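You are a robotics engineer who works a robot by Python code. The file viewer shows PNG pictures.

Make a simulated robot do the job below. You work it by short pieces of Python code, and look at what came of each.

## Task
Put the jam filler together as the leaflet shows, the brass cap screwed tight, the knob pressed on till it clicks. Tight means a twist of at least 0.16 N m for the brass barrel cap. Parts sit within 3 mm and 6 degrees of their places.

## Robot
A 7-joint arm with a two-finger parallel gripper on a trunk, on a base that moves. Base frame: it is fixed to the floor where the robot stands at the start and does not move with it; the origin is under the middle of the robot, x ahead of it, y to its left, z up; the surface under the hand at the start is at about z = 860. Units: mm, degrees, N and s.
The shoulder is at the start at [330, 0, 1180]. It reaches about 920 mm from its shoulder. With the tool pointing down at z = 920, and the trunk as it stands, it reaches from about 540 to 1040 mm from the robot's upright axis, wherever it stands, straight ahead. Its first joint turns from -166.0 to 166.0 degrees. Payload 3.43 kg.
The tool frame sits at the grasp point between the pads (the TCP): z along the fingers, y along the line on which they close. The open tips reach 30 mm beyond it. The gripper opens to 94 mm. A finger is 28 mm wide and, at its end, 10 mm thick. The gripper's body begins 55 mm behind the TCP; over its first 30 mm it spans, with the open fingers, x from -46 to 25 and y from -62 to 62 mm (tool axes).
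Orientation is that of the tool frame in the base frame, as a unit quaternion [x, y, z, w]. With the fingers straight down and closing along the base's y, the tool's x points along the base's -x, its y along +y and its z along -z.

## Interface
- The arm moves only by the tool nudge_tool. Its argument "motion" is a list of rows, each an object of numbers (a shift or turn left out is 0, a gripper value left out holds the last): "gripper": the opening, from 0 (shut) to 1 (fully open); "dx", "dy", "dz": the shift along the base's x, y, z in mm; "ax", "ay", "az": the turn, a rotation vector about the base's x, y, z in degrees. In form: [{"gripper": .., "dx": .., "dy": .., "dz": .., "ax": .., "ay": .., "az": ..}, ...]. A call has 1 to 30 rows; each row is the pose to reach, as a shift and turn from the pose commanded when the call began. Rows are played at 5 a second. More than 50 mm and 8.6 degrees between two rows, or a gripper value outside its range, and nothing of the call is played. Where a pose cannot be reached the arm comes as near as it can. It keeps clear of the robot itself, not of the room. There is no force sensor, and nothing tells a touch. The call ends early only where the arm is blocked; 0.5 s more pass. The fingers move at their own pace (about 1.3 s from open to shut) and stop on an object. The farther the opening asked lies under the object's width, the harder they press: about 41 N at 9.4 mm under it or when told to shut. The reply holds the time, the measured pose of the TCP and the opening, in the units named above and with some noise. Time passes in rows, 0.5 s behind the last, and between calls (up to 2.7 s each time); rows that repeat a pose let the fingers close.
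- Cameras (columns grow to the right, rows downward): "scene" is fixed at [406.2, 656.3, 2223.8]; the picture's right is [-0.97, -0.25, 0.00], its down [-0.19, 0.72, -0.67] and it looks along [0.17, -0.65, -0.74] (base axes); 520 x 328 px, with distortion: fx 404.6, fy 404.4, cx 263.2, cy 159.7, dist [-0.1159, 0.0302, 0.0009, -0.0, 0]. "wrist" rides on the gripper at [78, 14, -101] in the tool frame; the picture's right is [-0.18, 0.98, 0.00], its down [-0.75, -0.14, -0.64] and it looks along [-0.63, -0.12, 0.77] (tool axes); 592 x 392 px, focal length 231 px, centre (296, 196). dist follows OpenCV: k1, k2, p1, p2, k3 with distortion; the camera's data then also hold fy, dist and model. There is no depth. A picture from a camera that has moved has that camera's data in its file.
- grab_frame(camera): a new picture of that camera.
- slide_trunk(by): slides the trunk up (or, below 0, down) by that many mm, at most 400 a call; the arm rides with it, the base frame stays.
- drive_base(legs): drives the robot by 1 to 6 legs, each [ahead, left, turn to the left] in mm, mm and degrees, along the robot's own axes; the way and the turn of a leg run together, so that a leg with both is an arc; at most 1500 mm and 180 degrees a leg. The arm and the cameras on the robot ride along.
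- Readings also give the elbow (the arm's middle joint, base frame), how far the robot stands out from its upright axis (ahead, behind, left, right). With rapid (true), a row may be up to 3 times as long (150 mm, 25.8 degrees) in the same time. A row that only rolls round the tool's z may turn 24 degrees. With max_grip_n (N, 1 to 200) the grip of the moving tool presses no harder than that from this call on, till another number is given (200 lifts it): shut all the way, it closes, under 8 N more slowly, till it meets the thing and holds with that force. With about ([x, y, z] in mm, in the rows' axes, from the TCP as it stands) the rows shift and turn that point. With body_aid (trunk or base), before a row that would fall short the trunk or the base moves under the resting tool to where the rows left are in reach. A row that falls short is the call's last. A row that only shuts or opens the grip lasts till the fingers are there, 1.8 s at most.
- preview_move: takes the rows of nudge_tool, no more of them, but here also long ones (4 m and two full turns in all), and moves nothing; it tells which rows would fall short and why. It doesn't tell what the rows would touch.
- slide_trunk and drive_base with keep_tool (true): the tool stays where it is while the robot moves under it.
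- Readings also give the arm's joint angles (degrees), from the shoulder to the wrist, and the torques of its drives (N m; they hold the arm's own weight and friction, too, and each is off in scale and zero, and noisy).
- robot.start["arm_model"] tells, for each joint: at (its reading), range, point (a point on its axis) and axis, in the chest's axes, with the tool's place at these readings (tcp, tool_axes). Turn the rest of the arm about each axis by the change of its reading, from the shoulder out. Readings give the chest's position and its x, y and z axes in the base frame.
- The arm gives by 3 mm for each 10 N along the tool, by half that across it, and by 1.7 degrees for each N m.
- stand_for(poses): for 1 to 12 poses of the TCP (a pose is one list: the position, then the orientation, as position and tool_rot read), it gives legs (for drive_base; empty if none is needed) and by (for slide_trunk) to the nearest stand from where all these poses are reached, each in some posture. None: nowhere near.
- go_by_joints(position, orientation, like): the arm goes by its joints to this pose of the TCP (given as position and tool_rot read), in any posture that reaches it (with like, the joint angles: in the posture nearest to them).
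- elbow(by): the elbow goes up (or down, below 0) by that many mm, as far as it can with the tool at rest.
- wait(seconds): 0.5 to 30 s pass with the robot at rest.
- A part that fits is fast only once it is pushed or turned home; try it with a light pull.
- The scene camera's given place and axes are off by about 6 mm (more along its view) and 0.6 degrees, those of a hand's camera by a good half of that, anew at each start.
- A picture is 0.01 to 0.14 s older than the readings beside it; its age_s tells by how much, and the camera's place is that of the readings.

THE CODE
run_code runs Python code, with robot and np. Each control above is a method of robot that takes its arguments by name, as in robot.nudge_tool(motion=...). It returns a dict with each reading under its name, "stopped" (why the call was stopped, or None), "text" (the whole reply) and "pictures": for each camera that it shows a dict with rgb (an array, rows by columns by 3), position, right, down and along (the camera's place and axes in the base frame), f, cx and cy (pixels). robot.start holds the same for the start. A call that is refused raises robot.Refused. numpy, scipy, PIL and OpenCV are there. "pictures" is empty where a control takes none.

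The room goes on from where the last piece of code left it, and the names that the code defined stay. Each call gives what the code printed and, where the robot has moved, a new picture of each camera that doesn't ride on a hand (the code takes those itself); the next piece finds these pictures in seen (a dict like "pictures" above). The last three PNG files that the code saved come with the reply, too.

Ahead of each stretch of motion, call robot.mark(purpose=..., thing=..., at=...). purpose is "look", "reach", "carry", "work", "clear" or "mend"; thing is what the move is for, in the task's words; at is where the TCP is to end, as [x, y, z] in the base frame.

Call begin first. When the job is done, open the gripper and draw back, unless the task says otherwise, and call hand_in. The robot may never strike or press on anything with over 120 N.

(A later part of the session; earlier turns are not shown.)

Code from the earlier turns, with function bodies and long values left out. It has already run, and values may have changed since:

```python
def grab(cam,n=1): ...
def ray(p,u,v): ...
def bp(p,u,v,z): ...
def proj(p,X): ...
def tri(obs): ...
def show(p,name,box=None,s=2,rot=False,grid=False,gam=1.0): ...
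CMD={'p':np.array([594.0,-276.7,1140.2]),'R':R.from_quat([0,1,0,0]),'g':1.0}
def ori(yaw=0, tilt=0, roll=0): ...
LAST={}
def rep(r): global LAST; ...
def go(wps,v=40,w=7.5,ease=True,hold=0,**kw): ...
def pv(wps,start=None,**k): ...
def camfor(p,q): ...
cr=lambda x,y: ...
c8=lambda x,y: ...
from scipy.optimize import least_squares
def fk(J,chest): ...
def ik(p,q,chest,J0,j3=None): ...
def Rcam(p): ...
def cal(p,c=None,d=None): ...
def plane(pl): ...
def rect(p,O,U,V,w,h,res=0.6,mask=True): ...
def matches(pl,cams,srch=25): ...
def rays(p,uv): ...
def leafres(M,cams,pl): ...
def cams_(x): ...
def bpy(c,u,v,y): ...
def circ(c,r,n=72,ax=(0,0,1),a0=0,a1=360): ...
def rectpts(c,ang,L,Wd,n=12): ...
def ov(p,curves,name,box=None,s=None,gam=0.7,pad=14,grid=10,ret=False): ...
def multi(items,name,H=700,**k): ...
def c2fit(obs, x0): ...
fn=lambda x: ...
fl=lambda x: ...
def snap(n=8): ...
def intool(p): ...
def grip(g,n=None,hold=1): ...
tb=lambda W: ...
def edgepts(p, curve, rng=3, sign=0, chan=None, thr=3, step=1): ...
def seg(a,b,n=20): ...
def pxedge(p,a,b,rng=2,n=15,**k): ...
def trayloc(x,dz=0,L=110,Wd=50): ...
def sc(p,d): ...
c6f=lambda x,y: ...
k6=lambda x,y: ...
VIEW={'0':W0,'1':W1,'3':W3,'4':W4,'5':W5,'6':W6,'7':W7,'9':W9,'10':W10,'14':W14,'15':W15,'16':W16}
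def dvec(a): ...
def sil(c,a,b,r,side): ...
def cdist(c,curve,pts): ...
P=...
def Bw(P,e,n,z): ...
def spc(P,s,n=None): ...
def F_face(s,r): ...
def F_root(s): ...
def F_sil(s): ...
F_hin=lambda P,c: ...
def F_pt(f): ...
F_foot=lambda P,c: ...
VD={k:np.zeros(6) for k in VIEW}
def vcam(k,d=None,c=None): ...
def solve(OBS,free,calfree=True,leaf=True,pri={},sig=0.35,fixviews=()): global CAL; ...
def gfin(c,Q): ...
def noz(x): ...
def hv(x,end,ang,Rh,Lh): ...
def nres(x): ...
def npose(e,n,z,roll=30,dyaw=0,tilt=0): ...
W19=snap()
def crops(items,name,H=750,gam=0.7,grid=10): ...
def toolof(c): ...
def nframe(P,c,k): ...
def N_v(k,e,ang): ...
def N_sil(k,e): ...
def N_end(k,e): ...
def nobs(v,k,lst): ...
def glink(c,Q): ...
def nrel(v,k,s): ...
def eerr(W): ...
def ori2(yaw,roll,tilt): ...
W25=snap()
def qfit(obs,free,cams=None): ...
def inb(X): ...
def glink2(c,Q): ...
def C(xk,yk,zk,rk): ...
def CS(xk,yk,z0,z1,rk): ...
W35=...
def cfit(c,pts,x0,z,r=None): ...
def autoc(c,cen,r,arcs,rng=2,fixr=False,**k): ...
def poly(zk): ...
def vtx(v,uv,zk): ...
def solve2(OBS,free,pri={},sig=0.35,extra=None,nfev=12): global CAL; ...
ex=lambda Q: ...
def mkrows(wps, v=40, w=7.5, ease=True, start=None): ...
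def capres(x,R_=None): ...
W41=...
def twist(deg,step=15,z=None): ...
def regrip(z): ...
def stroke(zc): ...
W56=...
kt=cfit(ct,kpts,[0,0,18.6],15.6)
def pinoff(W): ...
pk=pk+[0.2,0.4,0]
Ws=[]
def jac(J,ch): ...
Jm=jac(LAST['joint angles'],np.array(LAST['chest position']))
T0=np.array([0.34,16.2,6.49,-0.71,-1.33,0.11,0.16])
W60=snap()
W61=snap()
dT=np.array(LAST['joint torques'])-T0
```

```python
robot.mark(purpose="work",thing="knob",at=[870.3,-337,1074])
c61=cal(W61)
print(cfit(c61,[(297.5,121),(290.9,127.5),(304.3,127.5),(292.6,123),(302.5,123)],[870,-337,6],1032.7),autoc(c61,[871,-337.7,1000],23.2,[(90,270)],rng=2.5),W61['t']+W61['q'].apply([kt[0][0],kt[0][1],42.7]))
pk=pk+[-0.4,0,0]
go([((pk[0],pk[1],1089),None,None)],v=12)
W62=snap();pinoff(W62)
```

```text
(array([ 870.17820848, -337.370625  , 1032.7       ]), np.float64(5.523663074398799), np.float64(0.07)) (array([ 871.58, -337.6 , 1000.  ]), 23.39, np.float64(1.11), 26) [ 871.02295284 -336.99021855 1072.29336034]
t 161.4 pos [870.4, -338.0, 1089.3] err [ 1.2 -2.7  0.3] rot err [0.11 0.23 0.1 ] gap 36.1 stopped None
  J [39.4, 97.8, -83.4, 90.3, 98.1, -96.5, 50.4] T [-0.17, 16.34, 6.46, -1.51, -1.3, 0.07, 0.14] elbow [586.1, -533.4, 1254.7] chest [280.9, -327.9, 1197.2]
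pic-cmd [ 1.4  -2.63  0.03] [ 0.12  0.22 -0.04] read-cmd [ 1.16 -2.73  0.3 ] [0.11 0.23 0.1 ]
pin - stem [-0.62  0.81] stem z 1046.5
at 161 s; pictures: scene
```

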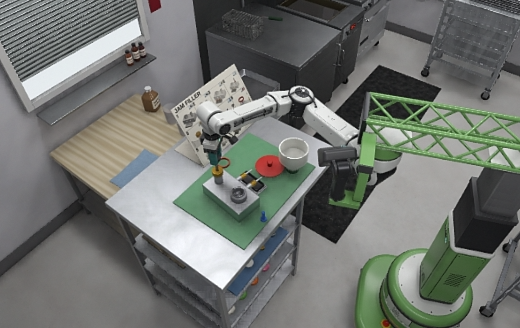

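```python
go([((pk[0],pk[1],1081.5),None,None)],v=3.5,ease=False)
assert LAST['position'][2]<1083.3
Wk=[]
for z in (1066,1056,1050,1044):
    r=go([((pk[0],pk[1],z),None,None)],v=4,ease=False)
    W=snap();Wk.append(W);dT=np.array(LAST['joint torques'])-T0;print('   F',np.linalg.lstsq(Jm[:3].T,dT,rcond=None)[0].round(1),'z',W['t'][2].round(2))
    if r['stopped'] or (len(Wk)>1 and W['t'][2]<Wk[0]['t'][2]-1.2): break
crops([(W,(262,85,338,205)) for W in (Wk[0],Wk[-1])],'a.png',H=840,gam=0.7)
```

```text
t 162.5 pos [868.8, -336.6, 1082.4] err [-0.4 -1.3  0.9] rot err [-0.    0.23  0.1 ] gap 36.1 stopped None
  J [39.7, 97.1, -83.8, 91.0, 97.4, -96.1, 50.7] T [1.01, 16.37, 6.45, -1.01, -1.18, -0.03, 0.19] elbow [588.8, -530.2, 1246.8] chest [280.8, -327.9, 1197.2]
t 163.7 pos [869.8, -336.3, 1074.3] err [ 0.6 -1.   8.3] rot err [0.  0.  0.1] gap 36.1 stopped None
  J [39.5, 96.3, -84.1, 91.0, 96.5, -95.7, 50.6] T [1.17, 9.87, 1.26, 0.16, 0.28, 0.31, 0.19] elbow [590.1, -534.9, 1245.8] chest [281.6, -326.6, 1198.5]
pic-cmd [ 1.31 -2.51 10.25] [ 0.15  0.05 -0.  ] read-cmd [ 0.56 -1.03  8.3 ] [0.  0.  0.1]
   F [ -2.7  -0.8 -13.4] z 1075.28
t 164.6 pos [869.8, -336.2, 1074.1] err [ 0.6 -0.9 18.1] rot err [ 0.12 -0.46 -0.01] gap 36.1 stopped None
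  J [39.6, 97.4, -84.8, 91.0, 97.3, -94.8, 50.6] T [-0.23, 4.59, -3.82, -0.01, 1.77, 0.43, 0.11] elbow [586.5, -531.6, 1246.1] chest [280.8, -328.7, 1193.5]
pic-cmd [ 0.36 -1.07 18.64] [-0.01 -0.43  0.09] read-cmd [ 0.56 -0.93 18.1 ] [ 0.12 -0.46 -0.01]
   F [ -1.4   0.7 -26.3] z 1074.37
t 165.2 pos [871.5, -336.1, 1073.8] err [ 2.3 -0.8 23.8] rot err [ 0.13 -0.92 -0.01] gap 36.6 stopped None
  J [39.8, 97.2, -84.7, 91.4, 96.7, -94.4, 50.8] T [-0.22, 0.4, -7.32, 0.6, 2.96, 0.15, 0.11] elbow [585.9, -534.4, 1244.3] chest [280.5, -328.8, 1193.9]
pic-cmd [ 2.75 -1.82 24.83] [ 0.11 -0.94  0.04] read-cmd [ 2.26 -0.83 23.8 ] [ 0.13 -0.92 -0.01]
   F [ -3.9   0.6 -35.1] z 1074.31
t 166.0 pos [870.8, -336.0, 1068.4] err [ 1.6 -0.7 24.4] rot err [ 0.13 -0.92 -0.01] gap 36.6 stopped None
  J [39.8, 96.7, -85.0, 91.5, 96.3, -94.1, 50.8] T [0.25, 0.41, -7.22, 1.13, 2.88, 0.14, 0.14] elbow [590.6, -533.6, 1238.6] chest [280.5, -328.7, 1193.7]
pic-cmd [ 1.88 -1.56 24.86] [ 0.16 -0.89  0.09] read-cmd [ 1.56 -0.73 24.4 ] [ 0.13 -0.92 -0.01]
   F [ -5.4   0.2 -34.6] z 1068.63
at 166 s; pictures: scene, a.png
```

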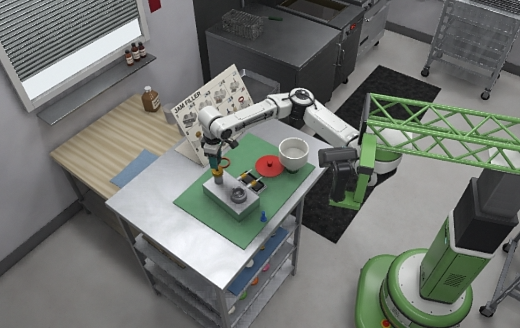

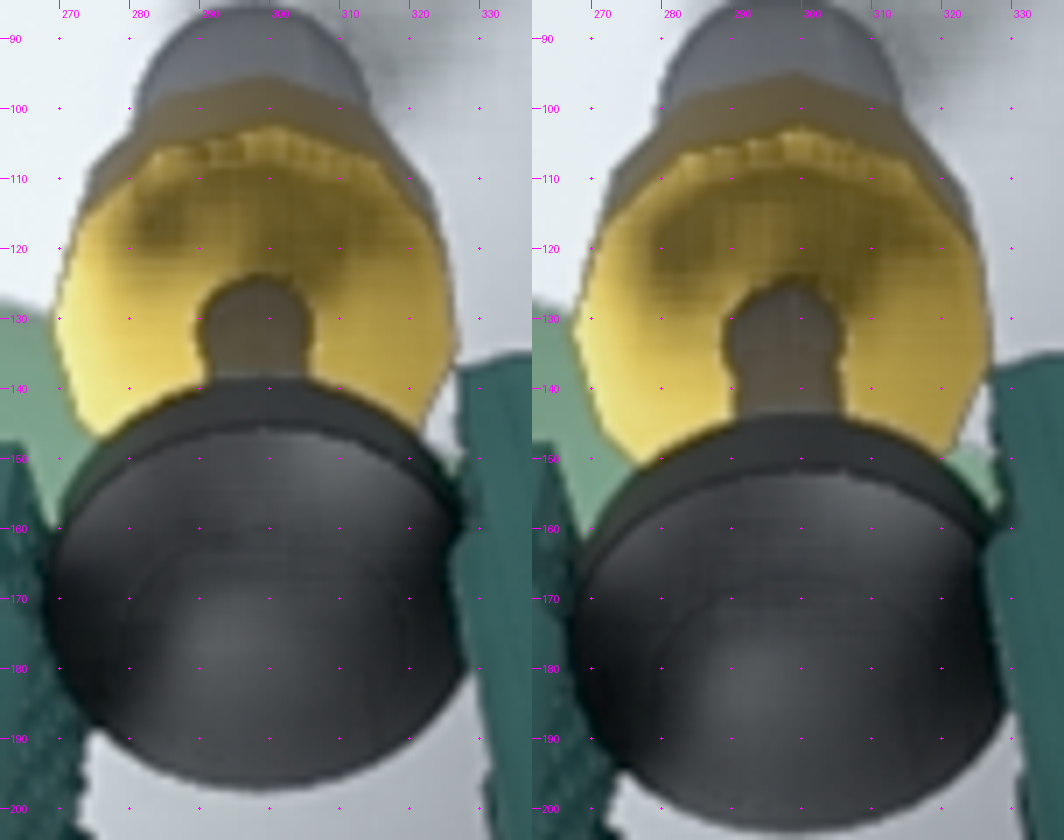

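```python
go([((pk[0],pk[1],1069),None,None)],v=9,ease=False)
W63=snap()
go([((pk[0],pk[1],1090),None,None)],v=6,ease=False)
W64=snap();dT=np.array(LAST['joint torques'])-T0;print(np.linalg.lstsq(Jm[:3].T,dT,rcond=None)[0].round(1))
crops([(W,(262,80,338,210)) for W in (W63,W64)],'a.png',H=910,gam=0.7)
```

```text
t 166.9 pos [870.9, -337.9, 1070.2] err [ 1.7 -2.6  1.2] rot err [ 0.12 -0.34 -0.01] gap 36.5 stopped None
  J [39.9, 96.8, -84.6, 91.5, 96.8, -94.9, 50.8] T [-0.37, 16.19, 6.48, -0.89, -0.6, -0.42, 0.1] elbow [585.7, -534.8, 1243.4] chest [281.3, -326.8, 1194.7]
pic-cmd [ 0.63 -1.64  0.62] [ 0.17 -0.29  0.1 ] read-cmd [ 1.66 -2.63  1.2 ] [ 0.12 -0.34 -0.01]
t 168.1 pos [869.3, -335.9, 1090.2] err [ 0.1 -0.6  0.2] rot err [ 0.12 -0.23 -0.01] gap 36.5 stopped None
  J [39.7, 98.1, -83.6, 90.8, 98.1, -96.0, 50.6] T [0.86, 16.48, 6.74, -0.97, -0.44, -0.54, 0.14] elbow [590.3, -534.3, 1255.2] chest [282.3, -328.1, 1197.8]
pic-cmd [-0.2  -0.74 -0.26] [ 0.19 -0.16  0.07] read-cmd [ 0.06 -0.63  0.2 ] [ 0.12 -0.23 -0.01]
[-3.  -0.9  1.3]
at 168 s; pictures: scene, a.png
```

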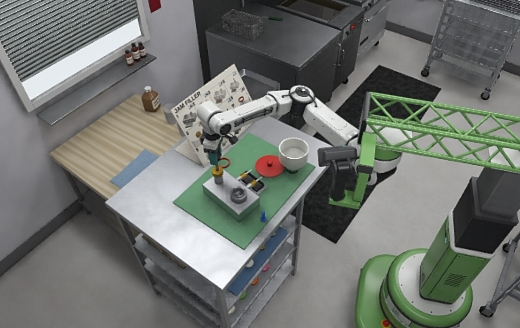

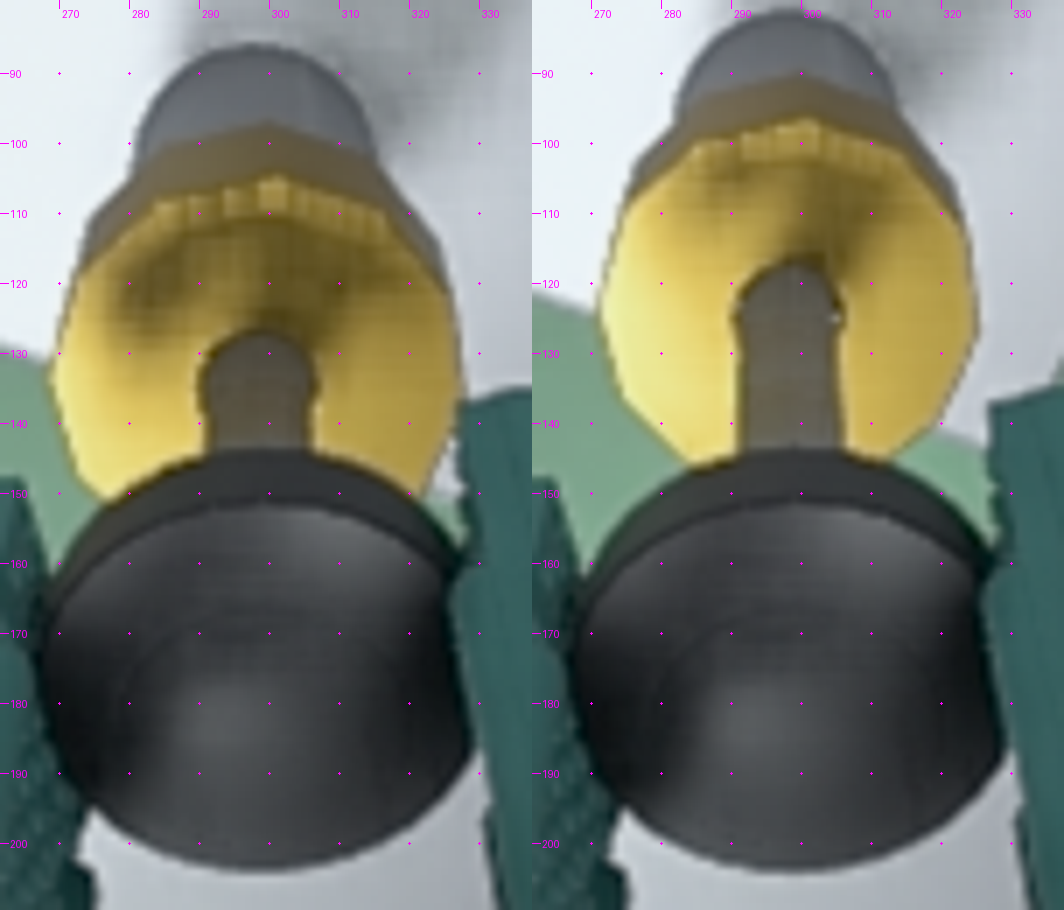

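```python
go([((pk[0],pk[1],1102),None,None)],v=4,ease=False)
for z in (1105,1107.5,1110):
    r=go([((pk[0],pk[1],z),None,None)],v=1.5,ease=False)
    W65=snap();dT=np.array(LAST['joint torques'])-T0;F=np.linalg.lstsq(Jm[:3].T,dT,rcond=None)[0];print('   F',F.round(1),'z',W65['t'][2].round(2))
    if W65['t'][2]-z<-2.3: break
crops([(W,(262,70,338,210)) for W in (W64,W65)],'a.png',H=980,gam=0.7)
```

```text
t 169.6 pos [870.0, -336.2, 1102.2] err [ 0.8 -0.9  0.2] rot err [ 0.   -0.23 -0.01] gap 36.5 stopped None
  J [39.4, 98.9, -82.7, 90.2, 98.8, -97.1, 50.5] T [0.32, 16.07, 6.05, -0.49, -0.39, -0.1, 0.18] elbow [586.6, -531.3, 1259.5] chest [282.3, -328.1, 1197.7]
t 170.3 pos [870.6, -336.4, 1105.3] err [ 1.4 -1.1  0.3] rot err [ 0.   -0.34 -0.01] gap 36.5 stopped None
  J [39.5, 99.0, -82.5, 90.3, 98.9, -97.2, 50.6] T [-0.17, 16.37, 7.11, -0.62, -0.42, -0.41, 0.16] elbow [587.9, -529.2, 1261.2] chest [282.4, -328.1, 1197.7]
pic-cmd [-0.77 -1.89 -1.31] [ 0.03 -0.18  0.09] read-cmd [ 1.36 -1.13  0.3 ] [ 0.   -0.34 -0.01]
   F [-2.7  0.7  1.4] z 1104.49
t 170.9 pos [870.6, -336.7, 1105.4] err [ 1.4 -1.4 -2.1] rot err [ 0.12 -0.11 -0.01] gap 36.5 stopped None
  J [39.5, 99.0, -82.4, 90.2, 99.0, -97.3, 50.5] T [-0.6, 18.93, 8.78, -0.25, -0.78, -0.61, 0.24] elbow [587.9, -529.2, 1261.2] chest [282.6, -328.0, 1197.5]
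pic-cmd [-0.42 -1.94 -3.82] [ 0.05 -0.1   0.04] read-cmd [ 1.36 -1.43 -2.1 ] [ 0.12 -0.11 -0.01]
   F [-4.   1.2  6.8] z 1104.54
at 171 s; pictures: scene, a.png
```

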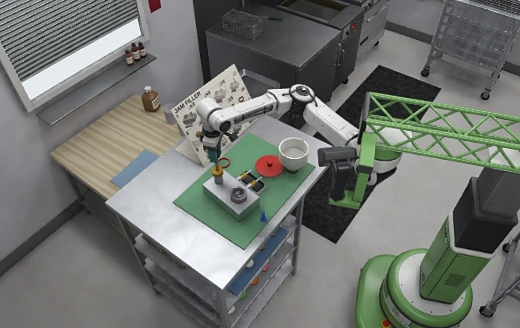

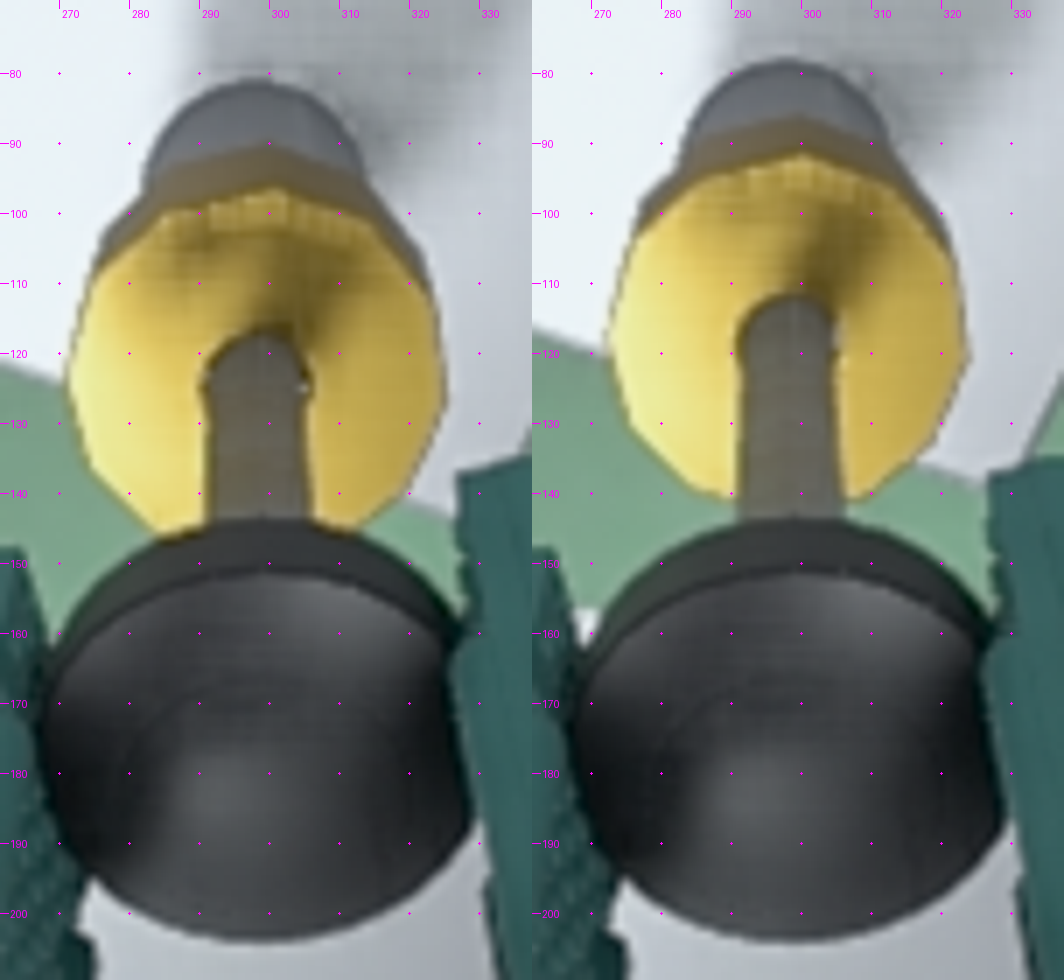

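```python
go([((pk[0],pk[1],1073),None,None)],v=9,ease=False)
go([((pk[0],pk[1],1053),None,None)],v=5,ease=False)
W66=snap()
go([((pk[0],pk[1],1068.5),None,None)],v=8,ease=False)
robot.mark(purpose="clear",thing="knob",at=[870,-337,1110])
grip(0.56)
go([((pk[0],pk[1],1112),None,None)],v=22)
W67=snap();show(W67,'a.png',None,2);crops([(W35,(315,130,395,200)),(W41,(185,125,260,200))],'b.png',H=770,gam=0.8);crops([(W25,(240,0,300,70)),(W19,(375,170,440,220))],'c.png',H=600,gam=0.7)
```

```text
t 172.1 pos [868.6, -337.6, 1071.8] err [-0.6 -2.3 -1.2] rot err [ 0.11  0.23 -0.01] gap 36.5 stopped None
  J [39.7, 97.2, -85.0, 91.2, 97.5, -94.8, 50.7] T [-0.07, 16.62, 6.52, -1.51, -1.1, -0.02, 0.16] elbow [589.2, -533.7, 1245.6] chest [281.4, -327.3, 1195.2]
t 173.0 pos [869.4, -337.6, 1067.2] err [ 0.2 -2.3 14.2] rot err [ 0.12 -0.23 -0.01] gap 36.5 stopped None
  J [39.8, 96.4, -85.0, 91.4, 96.5, -94.6, 50.8] T [-0.52, 5.55, -2.27, 1.13, 1.62, 0.42, 0.21] elbow [586.5, -531.8, 1240.6] chest [280.2, -327.6, 1197.3]
pic-cmd [-0.85 -2.14 15.12] [ 0.09 -0.14  0.05] read-cmd [ 0.16 -2.33 14.2 ] [ 0.12 -0.23 -0.01]
t 173.7 pos [869.4, -337.6, 1067.5] err [ 0.2 -2.3 -1. ] rot err [ 0.12 -0.11 -0.01] gap 36.5 stopped None
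  J [39.8, 96.5, -84.7, 91.5, 96.7, -94.9, 50.9] T [0.91, 15.43, 6.04, 0.11, -0.6, -0.31, 0.18] elbow [587.0, -533.9, 1243.6] chest [282.2, -327.3, 1196.5]
t 174.5 pos [867.9, -337.1, 1069.2] err [-1.3 -1.8  0.7] rot err [ 0.23 -0.11 -0.01] gap 52.6 stopped None
  J [40.0, 96.4, -84.7, 91.8, 96.6, -94.8, 51.0] T [0.03, 16.7, 6.72, -1.25, -1.16, -0.12, 0.16] elbow [585.3, -535.4, 1241.1] chest [282.1, -327.3, 1197.0]
t 175.7 pos [869.1, -336.0, 1111.8] err [-0.1 -0.7 -0.2] rot err [ 0.12 -0.11 -0.01] gap 52.6 stopped None
  J [39.2, 100.0, -82.0, 89.4, 100.1, -97.8, 50.2] T [0.22, 16.65, 6.6, -1.89, -1.22, -0.03, 0.19] elbow [588.5, -529.5, 1266.8] chest [282.1, -327.3, 1196.5]
pic-cmd [ 0.24 -1.09 -0.21] [ 0.14 -0.12  0.1 ] read-cmd [-0.14 -0.73 -0.2 ] [ 0.12 -0.11 -0.01]
at 176 s; pictures: scene, a.png, b.png, c.png
```

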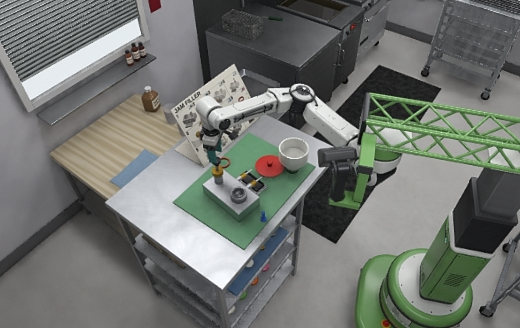

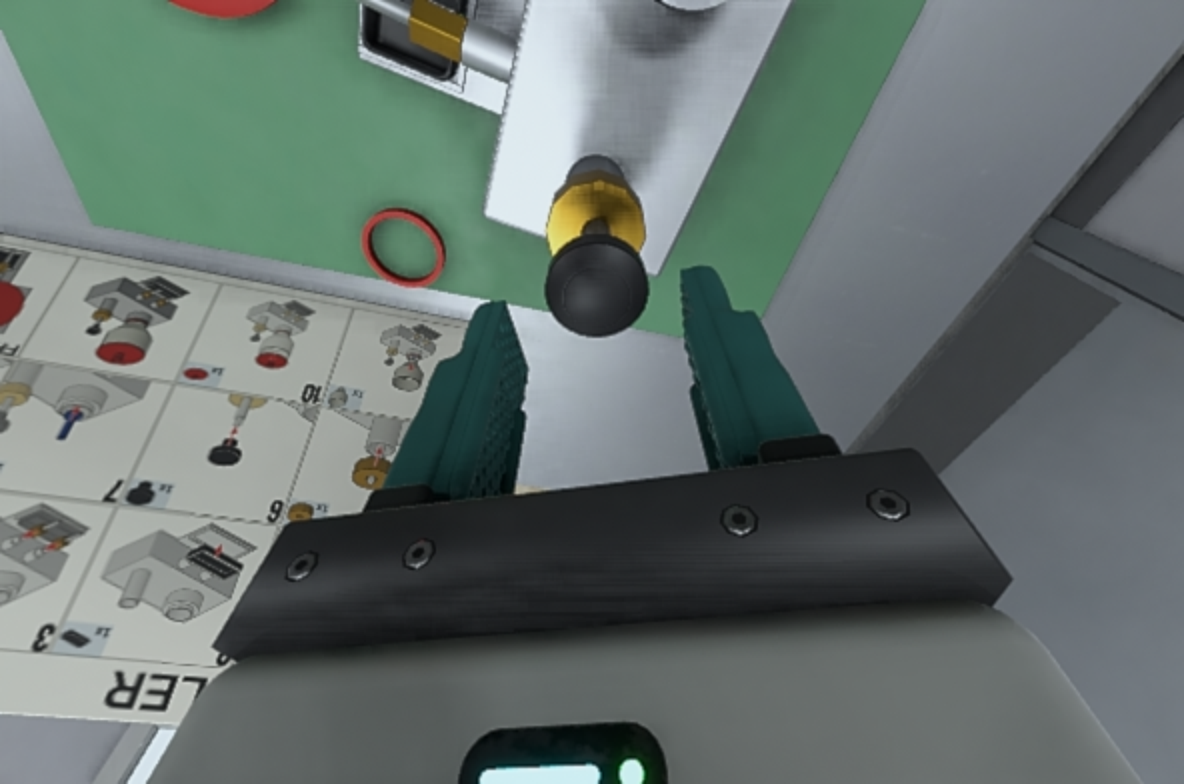

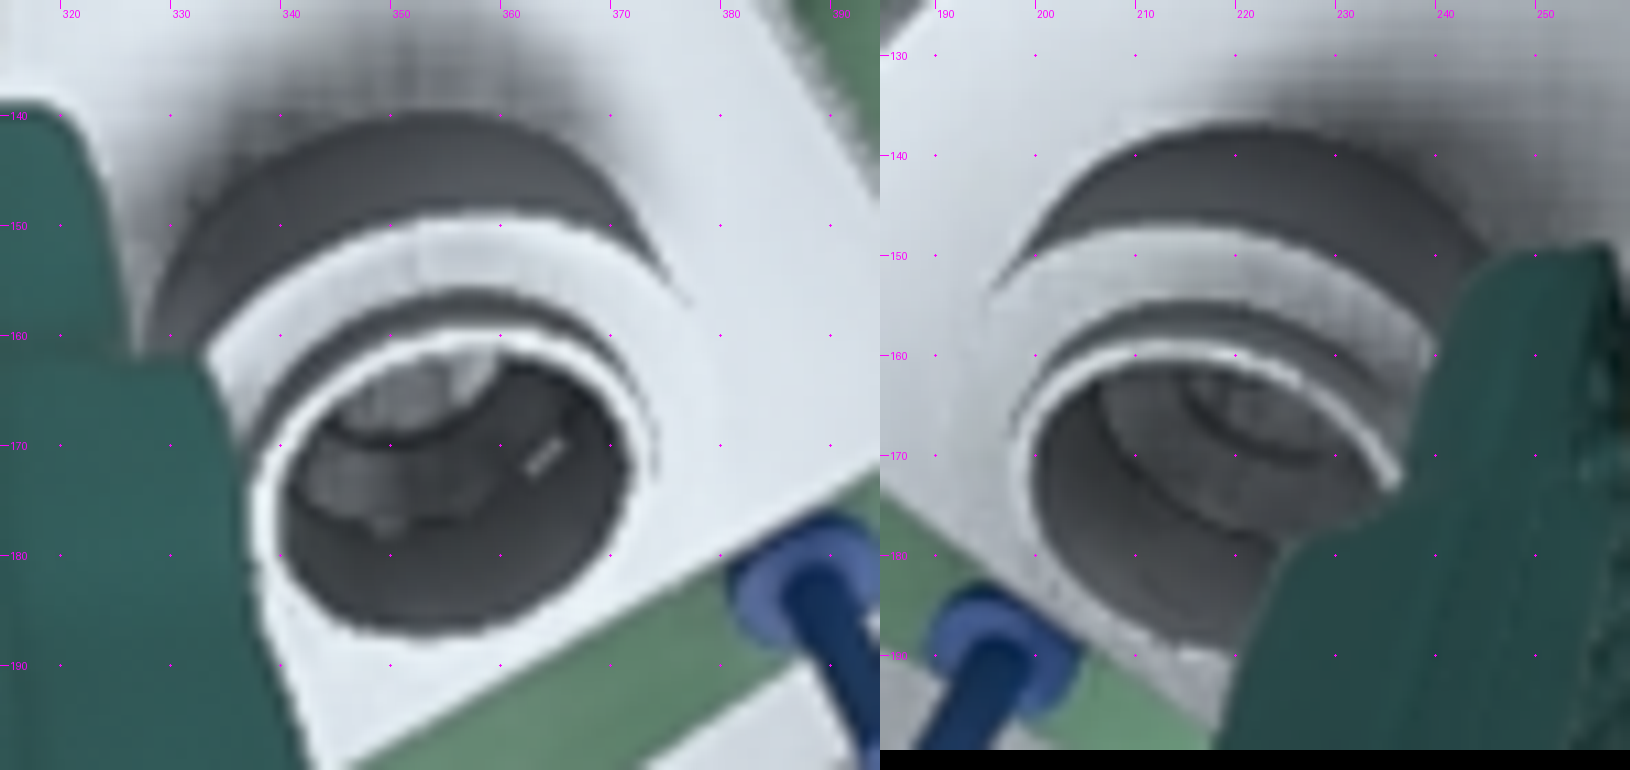

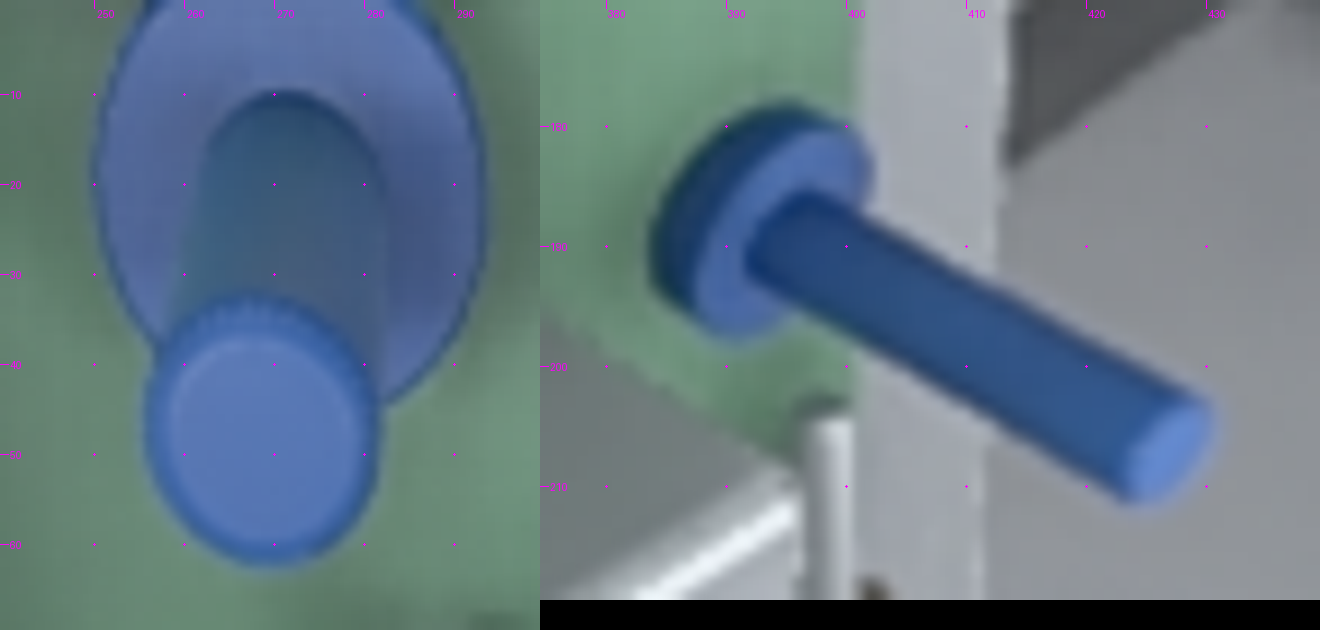

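```python
P.update(ex=757,ey=-274,ez=964,eRi=20,eRo=22.5,ezs=955,eRs=31,ezb=934,eRp=13,vx=653.5,vy=-238.8,vzd=876,vRd=12,vRs=5.5,vzt=920)
EO=[('35',C('ex','ey','ez','eRi'),[(339.7,176),(345,166),(358,161.2),(368,164.7),(372.3,173),(366,183.3),(353,187.5),(343,184)]),('35',C('ex','ey','ez','eRo'),[(337.2,176),(344,164),(358,159),(369,162.7)]),
('35',C('ex','ey','ezs','eRo'),[(357,155.6),(345,159.3),(368,159)]),('35',C('ex','ey','ezs','eRs'),[(359,148.5),(345,152),(335,160),(371,151.7)]),('35',C('ex','ey','zt','eRs'),[(354,139.7),(337,146),(368,144.7),(328.5,158)]),
('35',C('ex','ey','ezb','eRp'),[(350,170.6),(358,167.3),(344.5,169)]),('35',C('ex','ey','ezb','eRi'),[(344,175.3),(356,176)]),
('41',C('ex','ey','ez','eRi'),[(199.6,172),(204,163.7),(214,160.5),(228,165),(207,185.3),(216,189)]),('41',C('ex','ey','ez','eRo'),[(197.3,172),(203,161.6),(214,158.3),(229,162.7)]),('41',C('ex','ey','ezs','eRo'),[(216,154.5),(205,157),(230,159.5)]),
('41',C('ex','ey','ezs','eRs'),[(214,146.8),(202,149),(232,152.3)]),('41',C('ex','ey','zt','eRs'),[(221,136.7),(205,143),(239,143.5)]),('41',C('ex','ey','ezb','eRp'),[(225,171.2),(218,168.5),(214.2,163)]),('41',C('ex','ey','ezb','eRi'),[(206.5,166),(213,175),(222,179)]),
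('0',C('ex','ey','ez','eRi'),[(303.4,206),(316,195.6),(329.3,204),(316,215.4)]),('0',C('ex','ey','ezs','eRs'),[(316,186),(302,191),(330,191.5)]),('0',C('ex','ey','zt','eRs'),[(316,176.2),(302,181.5),(330,182)]),
('31',C('ex','ey','ez','eRi'),[(388.5,214),(416,185.7),(400,196),(392,217.7)]),('31',C('ex','ey','ezs','eRo'),[(410,179.3),(390,194),(381.7,207)]),('31',C('ex','ey','ezs','eRs'),[(412,171.5),(395,183),(380,200)]),('31',C('ex','ey','zt','eRs'),[(393,158.3),(378,166),(368,176.3)])]
qfit(EO,['ex','ey','ez','eRi','eRo','ezs','eRs','ezb','eRp']);print(inb([P['ex'],P['ey'],0]))
VO=[('25',C('vx','vy','vzd','vRd'),[(250,18),(293.6,22),(256,36),(285,43),(289,3)]),('25',C('vx','vy','vzd','vRs'),[(271,9.4),(280,14.5),(263,14)]),('25',C('vx','vy','vzt','vRs'),[(255.5,46),(282.2,48),(269.5,62.7),(267.5,32.2)]),
('19',C('vx','vy','vzd','vRd'),[(402.3,184),(391,198),(387.3,194),(398.5,180.3),(391,185.7)]),('19',C('vx','vy','zm','vRd'),[(383.5,190),(395,178),(387,182.3)]),('19',CS('vx','vy',870,925,'vRs'),[(403,187.3),(427,201.3),(395,195),(421,209.7)]),('19',C('vx','vy','vzt','vRs'),[(431,204.5),(425,211.6),(429.3,209)]),
('5',C('vx','vy','vzd','vRd'),[(576.3,81),(548.3,95),(555,100.3),(558,82)]),('5',CS('vx','vy',870,925,'vRs'),[(572,84),(590,90),(562,95),(590,104.3)]),('0',C('vx','vy','vzt','vRs'),[(327.7,124),(336.5,124),(332,128.4)]),('0',C('vx','vy','vzd','vRd'),[(320.7,112.5),(336.7,112)])]
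qfit(VO,['vx','vy','vzd','vRd','vRs','vzt'])
crops([(W67,(260,105,335,180))],'a.png',H=750,gam=0.6)
```

```text
{'ex': 765.92, 'ey': -278.5, 'ez': 965.3, 'eRi': 20.78, 'eRo': 23.61, 'ezs': 957.11, 'eRs': 32.8, 'ezb': 940.57, 'eRp': 10.05} rms 0.49 max 1.2
[-49.86629729 120.12532065   0.        ]
{'vx': 653.41, 'vy': -238.42, 'vzd': 877.85, 'vRd': 12.39, 'vRs': 6.05, 'vzt': 921.36} rms 0.66 max 1.8
at 176 s; pictures: a.png
```

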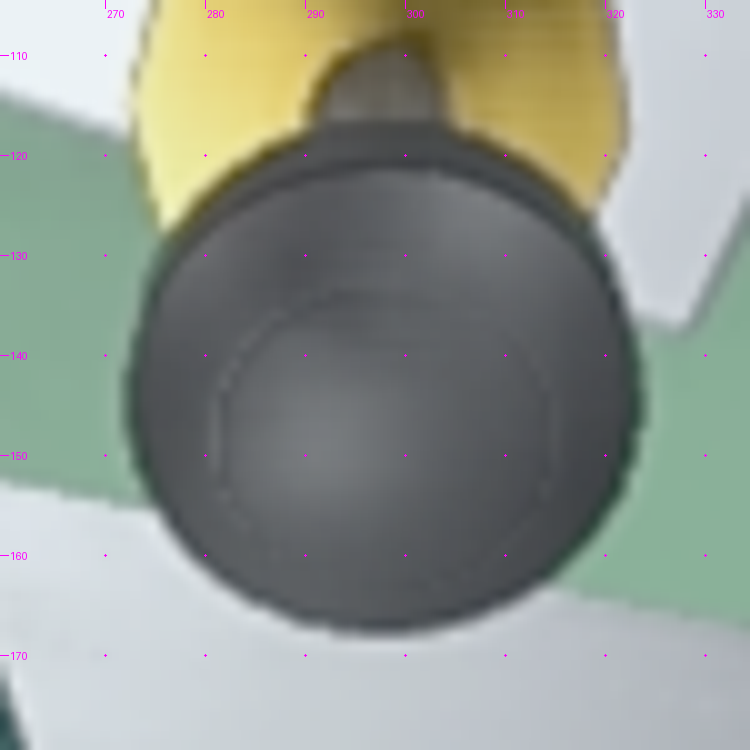

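```python
c67=cal(W67)
kp=[(298.5,121.2),(283,126),(314,126.5),(271.9,144),(323.8,144.5),(297.5,168.1),(280,161),(315,162)]
s=least_squares(lambda x:cdist(c67,circ(x,18.45,180),kp),[870,-337,1059]);print('knob rim',s.x.round(1),[cfit(c67,kp,[870,-337,18.5],z)[:2] for z in (1058,1060,1062)])
robot.mark(purpose="reach",thing="blue valve",at=[653.4,-238.4,939])
go([((845,-320,1112),ori(0),0.36),((795,-288,1085),ori(-2),None)],v=35)
W68=snap();show(W68,'a.png',None,2)
c68=cal(W68);u,v=proj(c68,[766,-278.5,950])[0];crops([(W68,(int(u-42),int(v-45),int(u+42),int(v+45)))],'b.png',H=990,gam=0.7)
```

```text
knob rim [ 869.7 -336.7 1060.9] [(array([ 871.23569209, -336.91706112, 1058.        ]), np.float64(18.803480885988588)), (array([ 870.20487465, -336.77030777, 1060.        ]), np.float64(18.558608908640846)), (array([ 869.17405722, -336.62355443, 1062.        ]), np.float64(18.31373695985944))]
t 177.0 pos [794.9, -289.1, 1085.1] err [-0.1 -1.1  0.1] rot err [-0.11  0.23  0.17] gap 33.5 stopped None
  J [43.1, 98.8, -82.3, 109.0, 101.0, -94.5, 68.9] T [0.15, 14.32, 6.82, -1.92, -1.09, -0.09, 0.12] elbow [575.1, -548.6, 1259.5] chest [282.6, -327.5, 1196.7]
pic-cmd [ 0.88 -1.74  0.1 ] [-0.06  0.13  0.14] read-cmd [-0.1 -1.1  0.1] [-0.11  0.23  0.17]
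at 177 s; pictures: scene, a.png, b.png
```

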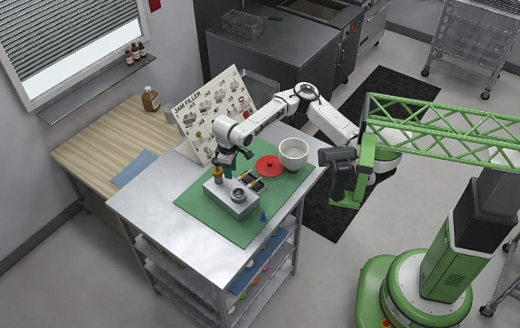

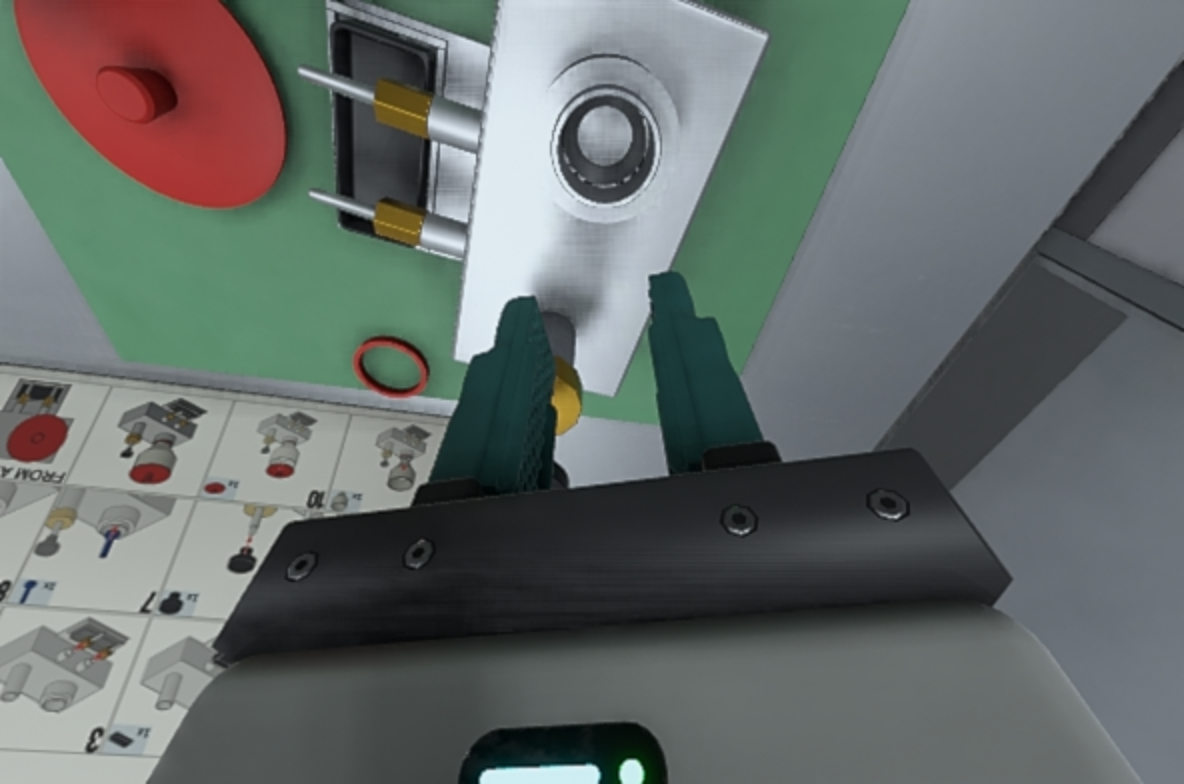

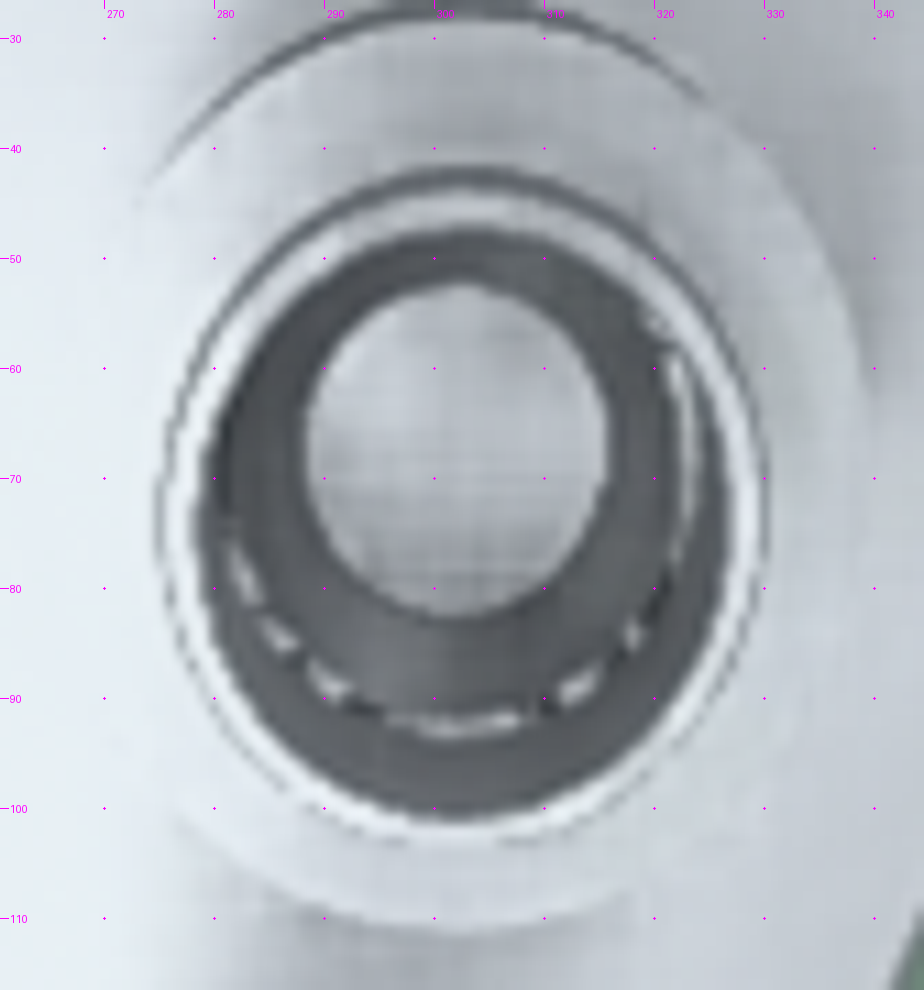

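```python
VIEW['68']=W68;VD['68']=np.zeros(6)
print('floor',cfit(c68,[(302,52.3),(288.2,67),(316,67),(302,82.7),(292,56.5),(312,56.5),(292,78),(312,78)],[766,-278,13],930.3))
print('mouth',cfit(c68,[(302.5,47),(278.4,74),(327,74),(302,101.2),(285,55.5),(285,92),(320,92)],[766,-278,20],965.3))
wp=[((690,-250,1030),ori(-12),None),((653.6,-237.2,972),ori(-15),None)]
r=pv(wp)
if 'every row' in r['text']:
    go(wp,v=40)
    W69=snap();crops([(W69,(265,90,335,180))],'a.png',H=900,gam=0.7)
```

```text
floor (array([ 766.00301426, -279.40724803,  930.3       ]), np.float64(13.509647399167076), np.float64(0.43))
mouth (array([ 765.47276375, -279.33220586,  965.3       ]), np.float64(20.925315852967906), np.float64(0.54))
6 every row is in reach
t 179.1 pos [654.1, -238.4, 972.1] err [ 0.5 -1.2  0.1] rot err [-0.01 -0.11  0.05] gap 33.5 stopped None
  J [46.3, 92.0, -94.7, 138.5, 87.6, -85.4, 107.3] T [0.77, 12.36, 5.78, 0.1, -1.11, 0.03, 0.13] elbow [565.1, -569.0, 1207.3] chest [282.1, -326.9, 1196.1]
pic-cmd [ 1.48 -1.97  1.8 ] [-0.01 -0.11 -0.05] read-cmd [ 0.5 -1.2  0.1] [-0.01 -0.11  0.05]
at 179 s; pictures: scene, a.png
```

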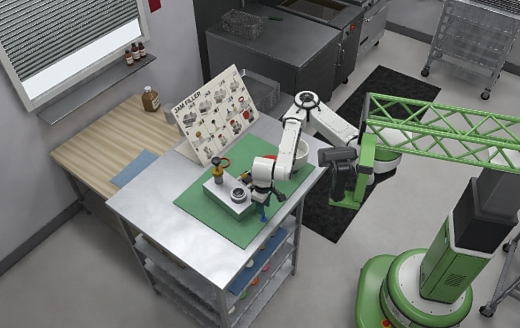

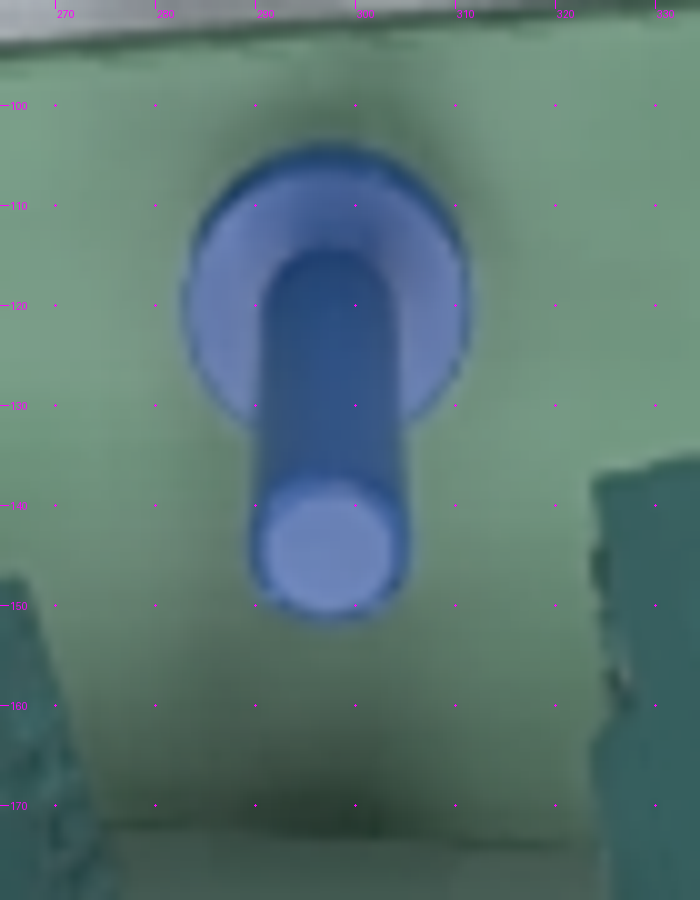

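```python
c69=cal(W69)
d1=cfit(c69,[(297.3,106),(282.7,119.5),(311.7,119.5),(286.5,129.7),(308,129.3)],[653,-238,12.4],877);print(d1)
vp=[(297.3,137.3),(289.3,144.3),(305.5,144.3),(297.3,151.8)]
for z in (918,921,924): print(z,cfit(c69,vp,[653,-238,6],z))
dl=(d1[0]-W69['t'])*[1,1,0];print(dl);assert np.linalg.norm(dl)<4
pvv=CMD['p']+dl
go([((pvv[0],pvv[1],937.5),None,None)],v=18)
W70=snap()
grip(0.0,20)
W71=snap();crops([(W70,(265,100,335,190)),(W71,(265,100,335,190))],'a.png',H=810,gam=0.7)
```

```text
(array([ 653.66786401, -239.47671554,  877.        ]), np.float64(12.529301245528957), np.float64(0.1))
918 (array([ 655.39534869, -240.21214916,  918.        ]), np.float64(5.911633488873681), np.float64(0.08))
921 (array([ 654.00399833, -239.55899422,  921.        ]), np.float64(5.797007522995267), np.float64(0.08))
924 (array([ 652.61264797, -238.90583928,  924.        ]), np.float64(5.682381545099622), np.float64(0.08))
[-0.92158453 -0.69005179 -0.        ]
t 180.2 pos [653.6, -239.2, 938.8] err [ 0.9 -1.3  1.3] rot err [-0.01 -0.11  0.05] gap 33.5 stopped None
  J [46.2, 89.8, -100.0, 138.1, 82.2, -83.6, 107.4] T [0.25, 11.5, 5.33, 1.22, -1.32, 0.09, 0.23] elbow [564.9, -570.0, 1185.6] chest [282.6, -327.1, 1194.4]
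pic-cmd [ 1.21 -2.73  0.66] [-0.04 -0.15  0.03] read-cmd [ 0.92 -1.31  1.3 ] [-0.01 -0.11  0.05]
t 181.7 pos [654.4, -239.1, 937.6] err [ 1.7 -1.2  0.1] rot err [0.   0.   0.05] gap 10.9 stopped None
  J [46.3, 89.7, -100.0, 138.1, 82.2, -83.6, 107.4] T [0.54, 11.65, 5.3, 0.82, -1.29, 0.1, 0.17] elbow [562.9, -570.2, 1186.8] chest [282.6, -327.1, 1194.4]
pic-cmd [ 1.06 -2.5   0.42] [-0.   -0.13  0.15] read-cmd [ 1.72 -1.21  0.1 ] [0.   0.   0.05]
at 182 s; pictures: scene, a.png
```

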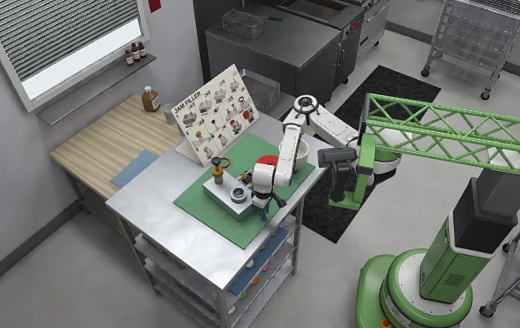

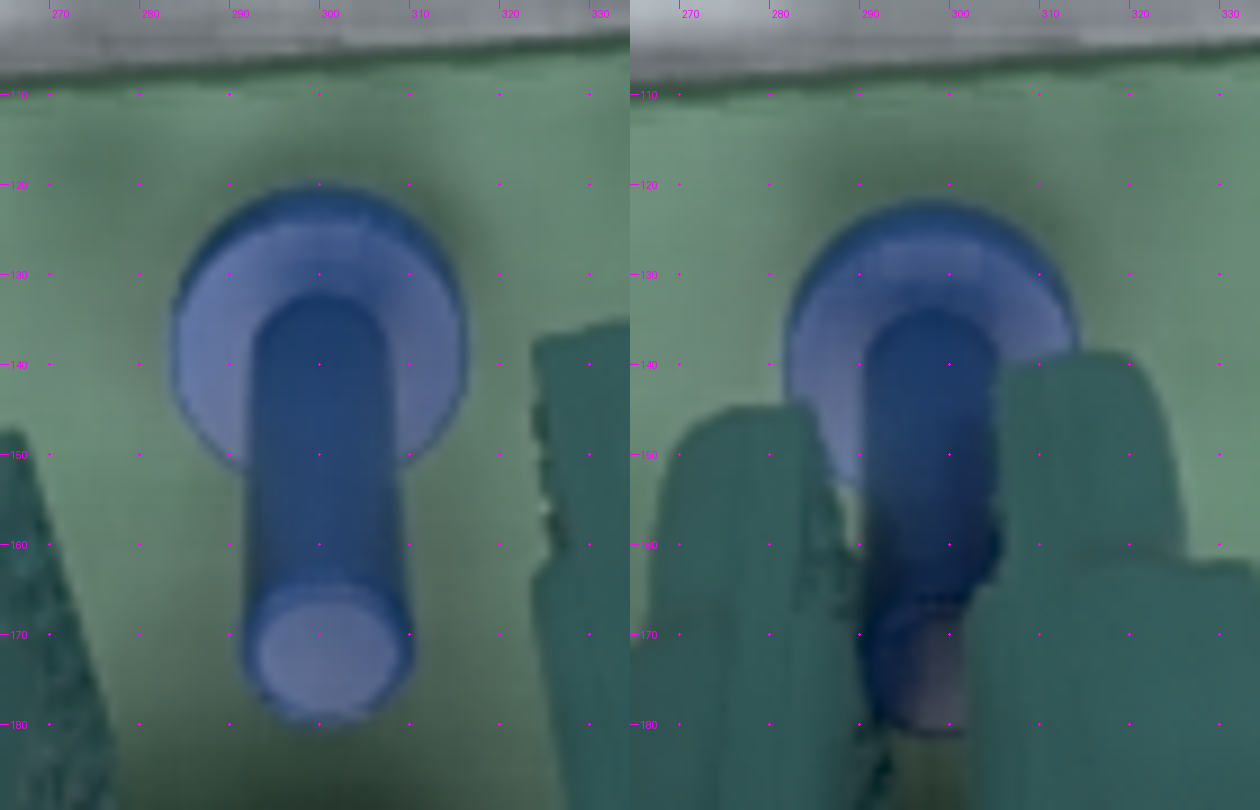

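```python
import os
print(sorted([f for f in os.listdir('.') if f.endswith('.png')]))
W72=snap(); show(W72,'a.png',s=2,gam=0.8)
show(W68,'b.png',s=2,gam=0.8)
print(list(VIEW.keys()))
```

```text
['a.png', 'b.png', 'c.png', 's0.png', 's1.png', 'w0.png', 'w1.png', 'w1b.png', 'w2.png', 'w3.png', 'w3a.png', 'w3b.png', 'w4.png', 'w5.png']
pic-cmd [ 1.06 -2.5   0.42] [-0.   -0.13  0.15] read-cmd [ 1.72 -1.21  0.1 ] [0.   0.   0.05]
['0', '1', '3', '4', '5', '6', '7', '9', '10', '14', '15', '16', '17', '19', '21', '25', '28', '26', '31', '32', '35', '37', '38', '33', '41', '52', '53', '68']
at 182 s; pictures: a.png, b.png
```

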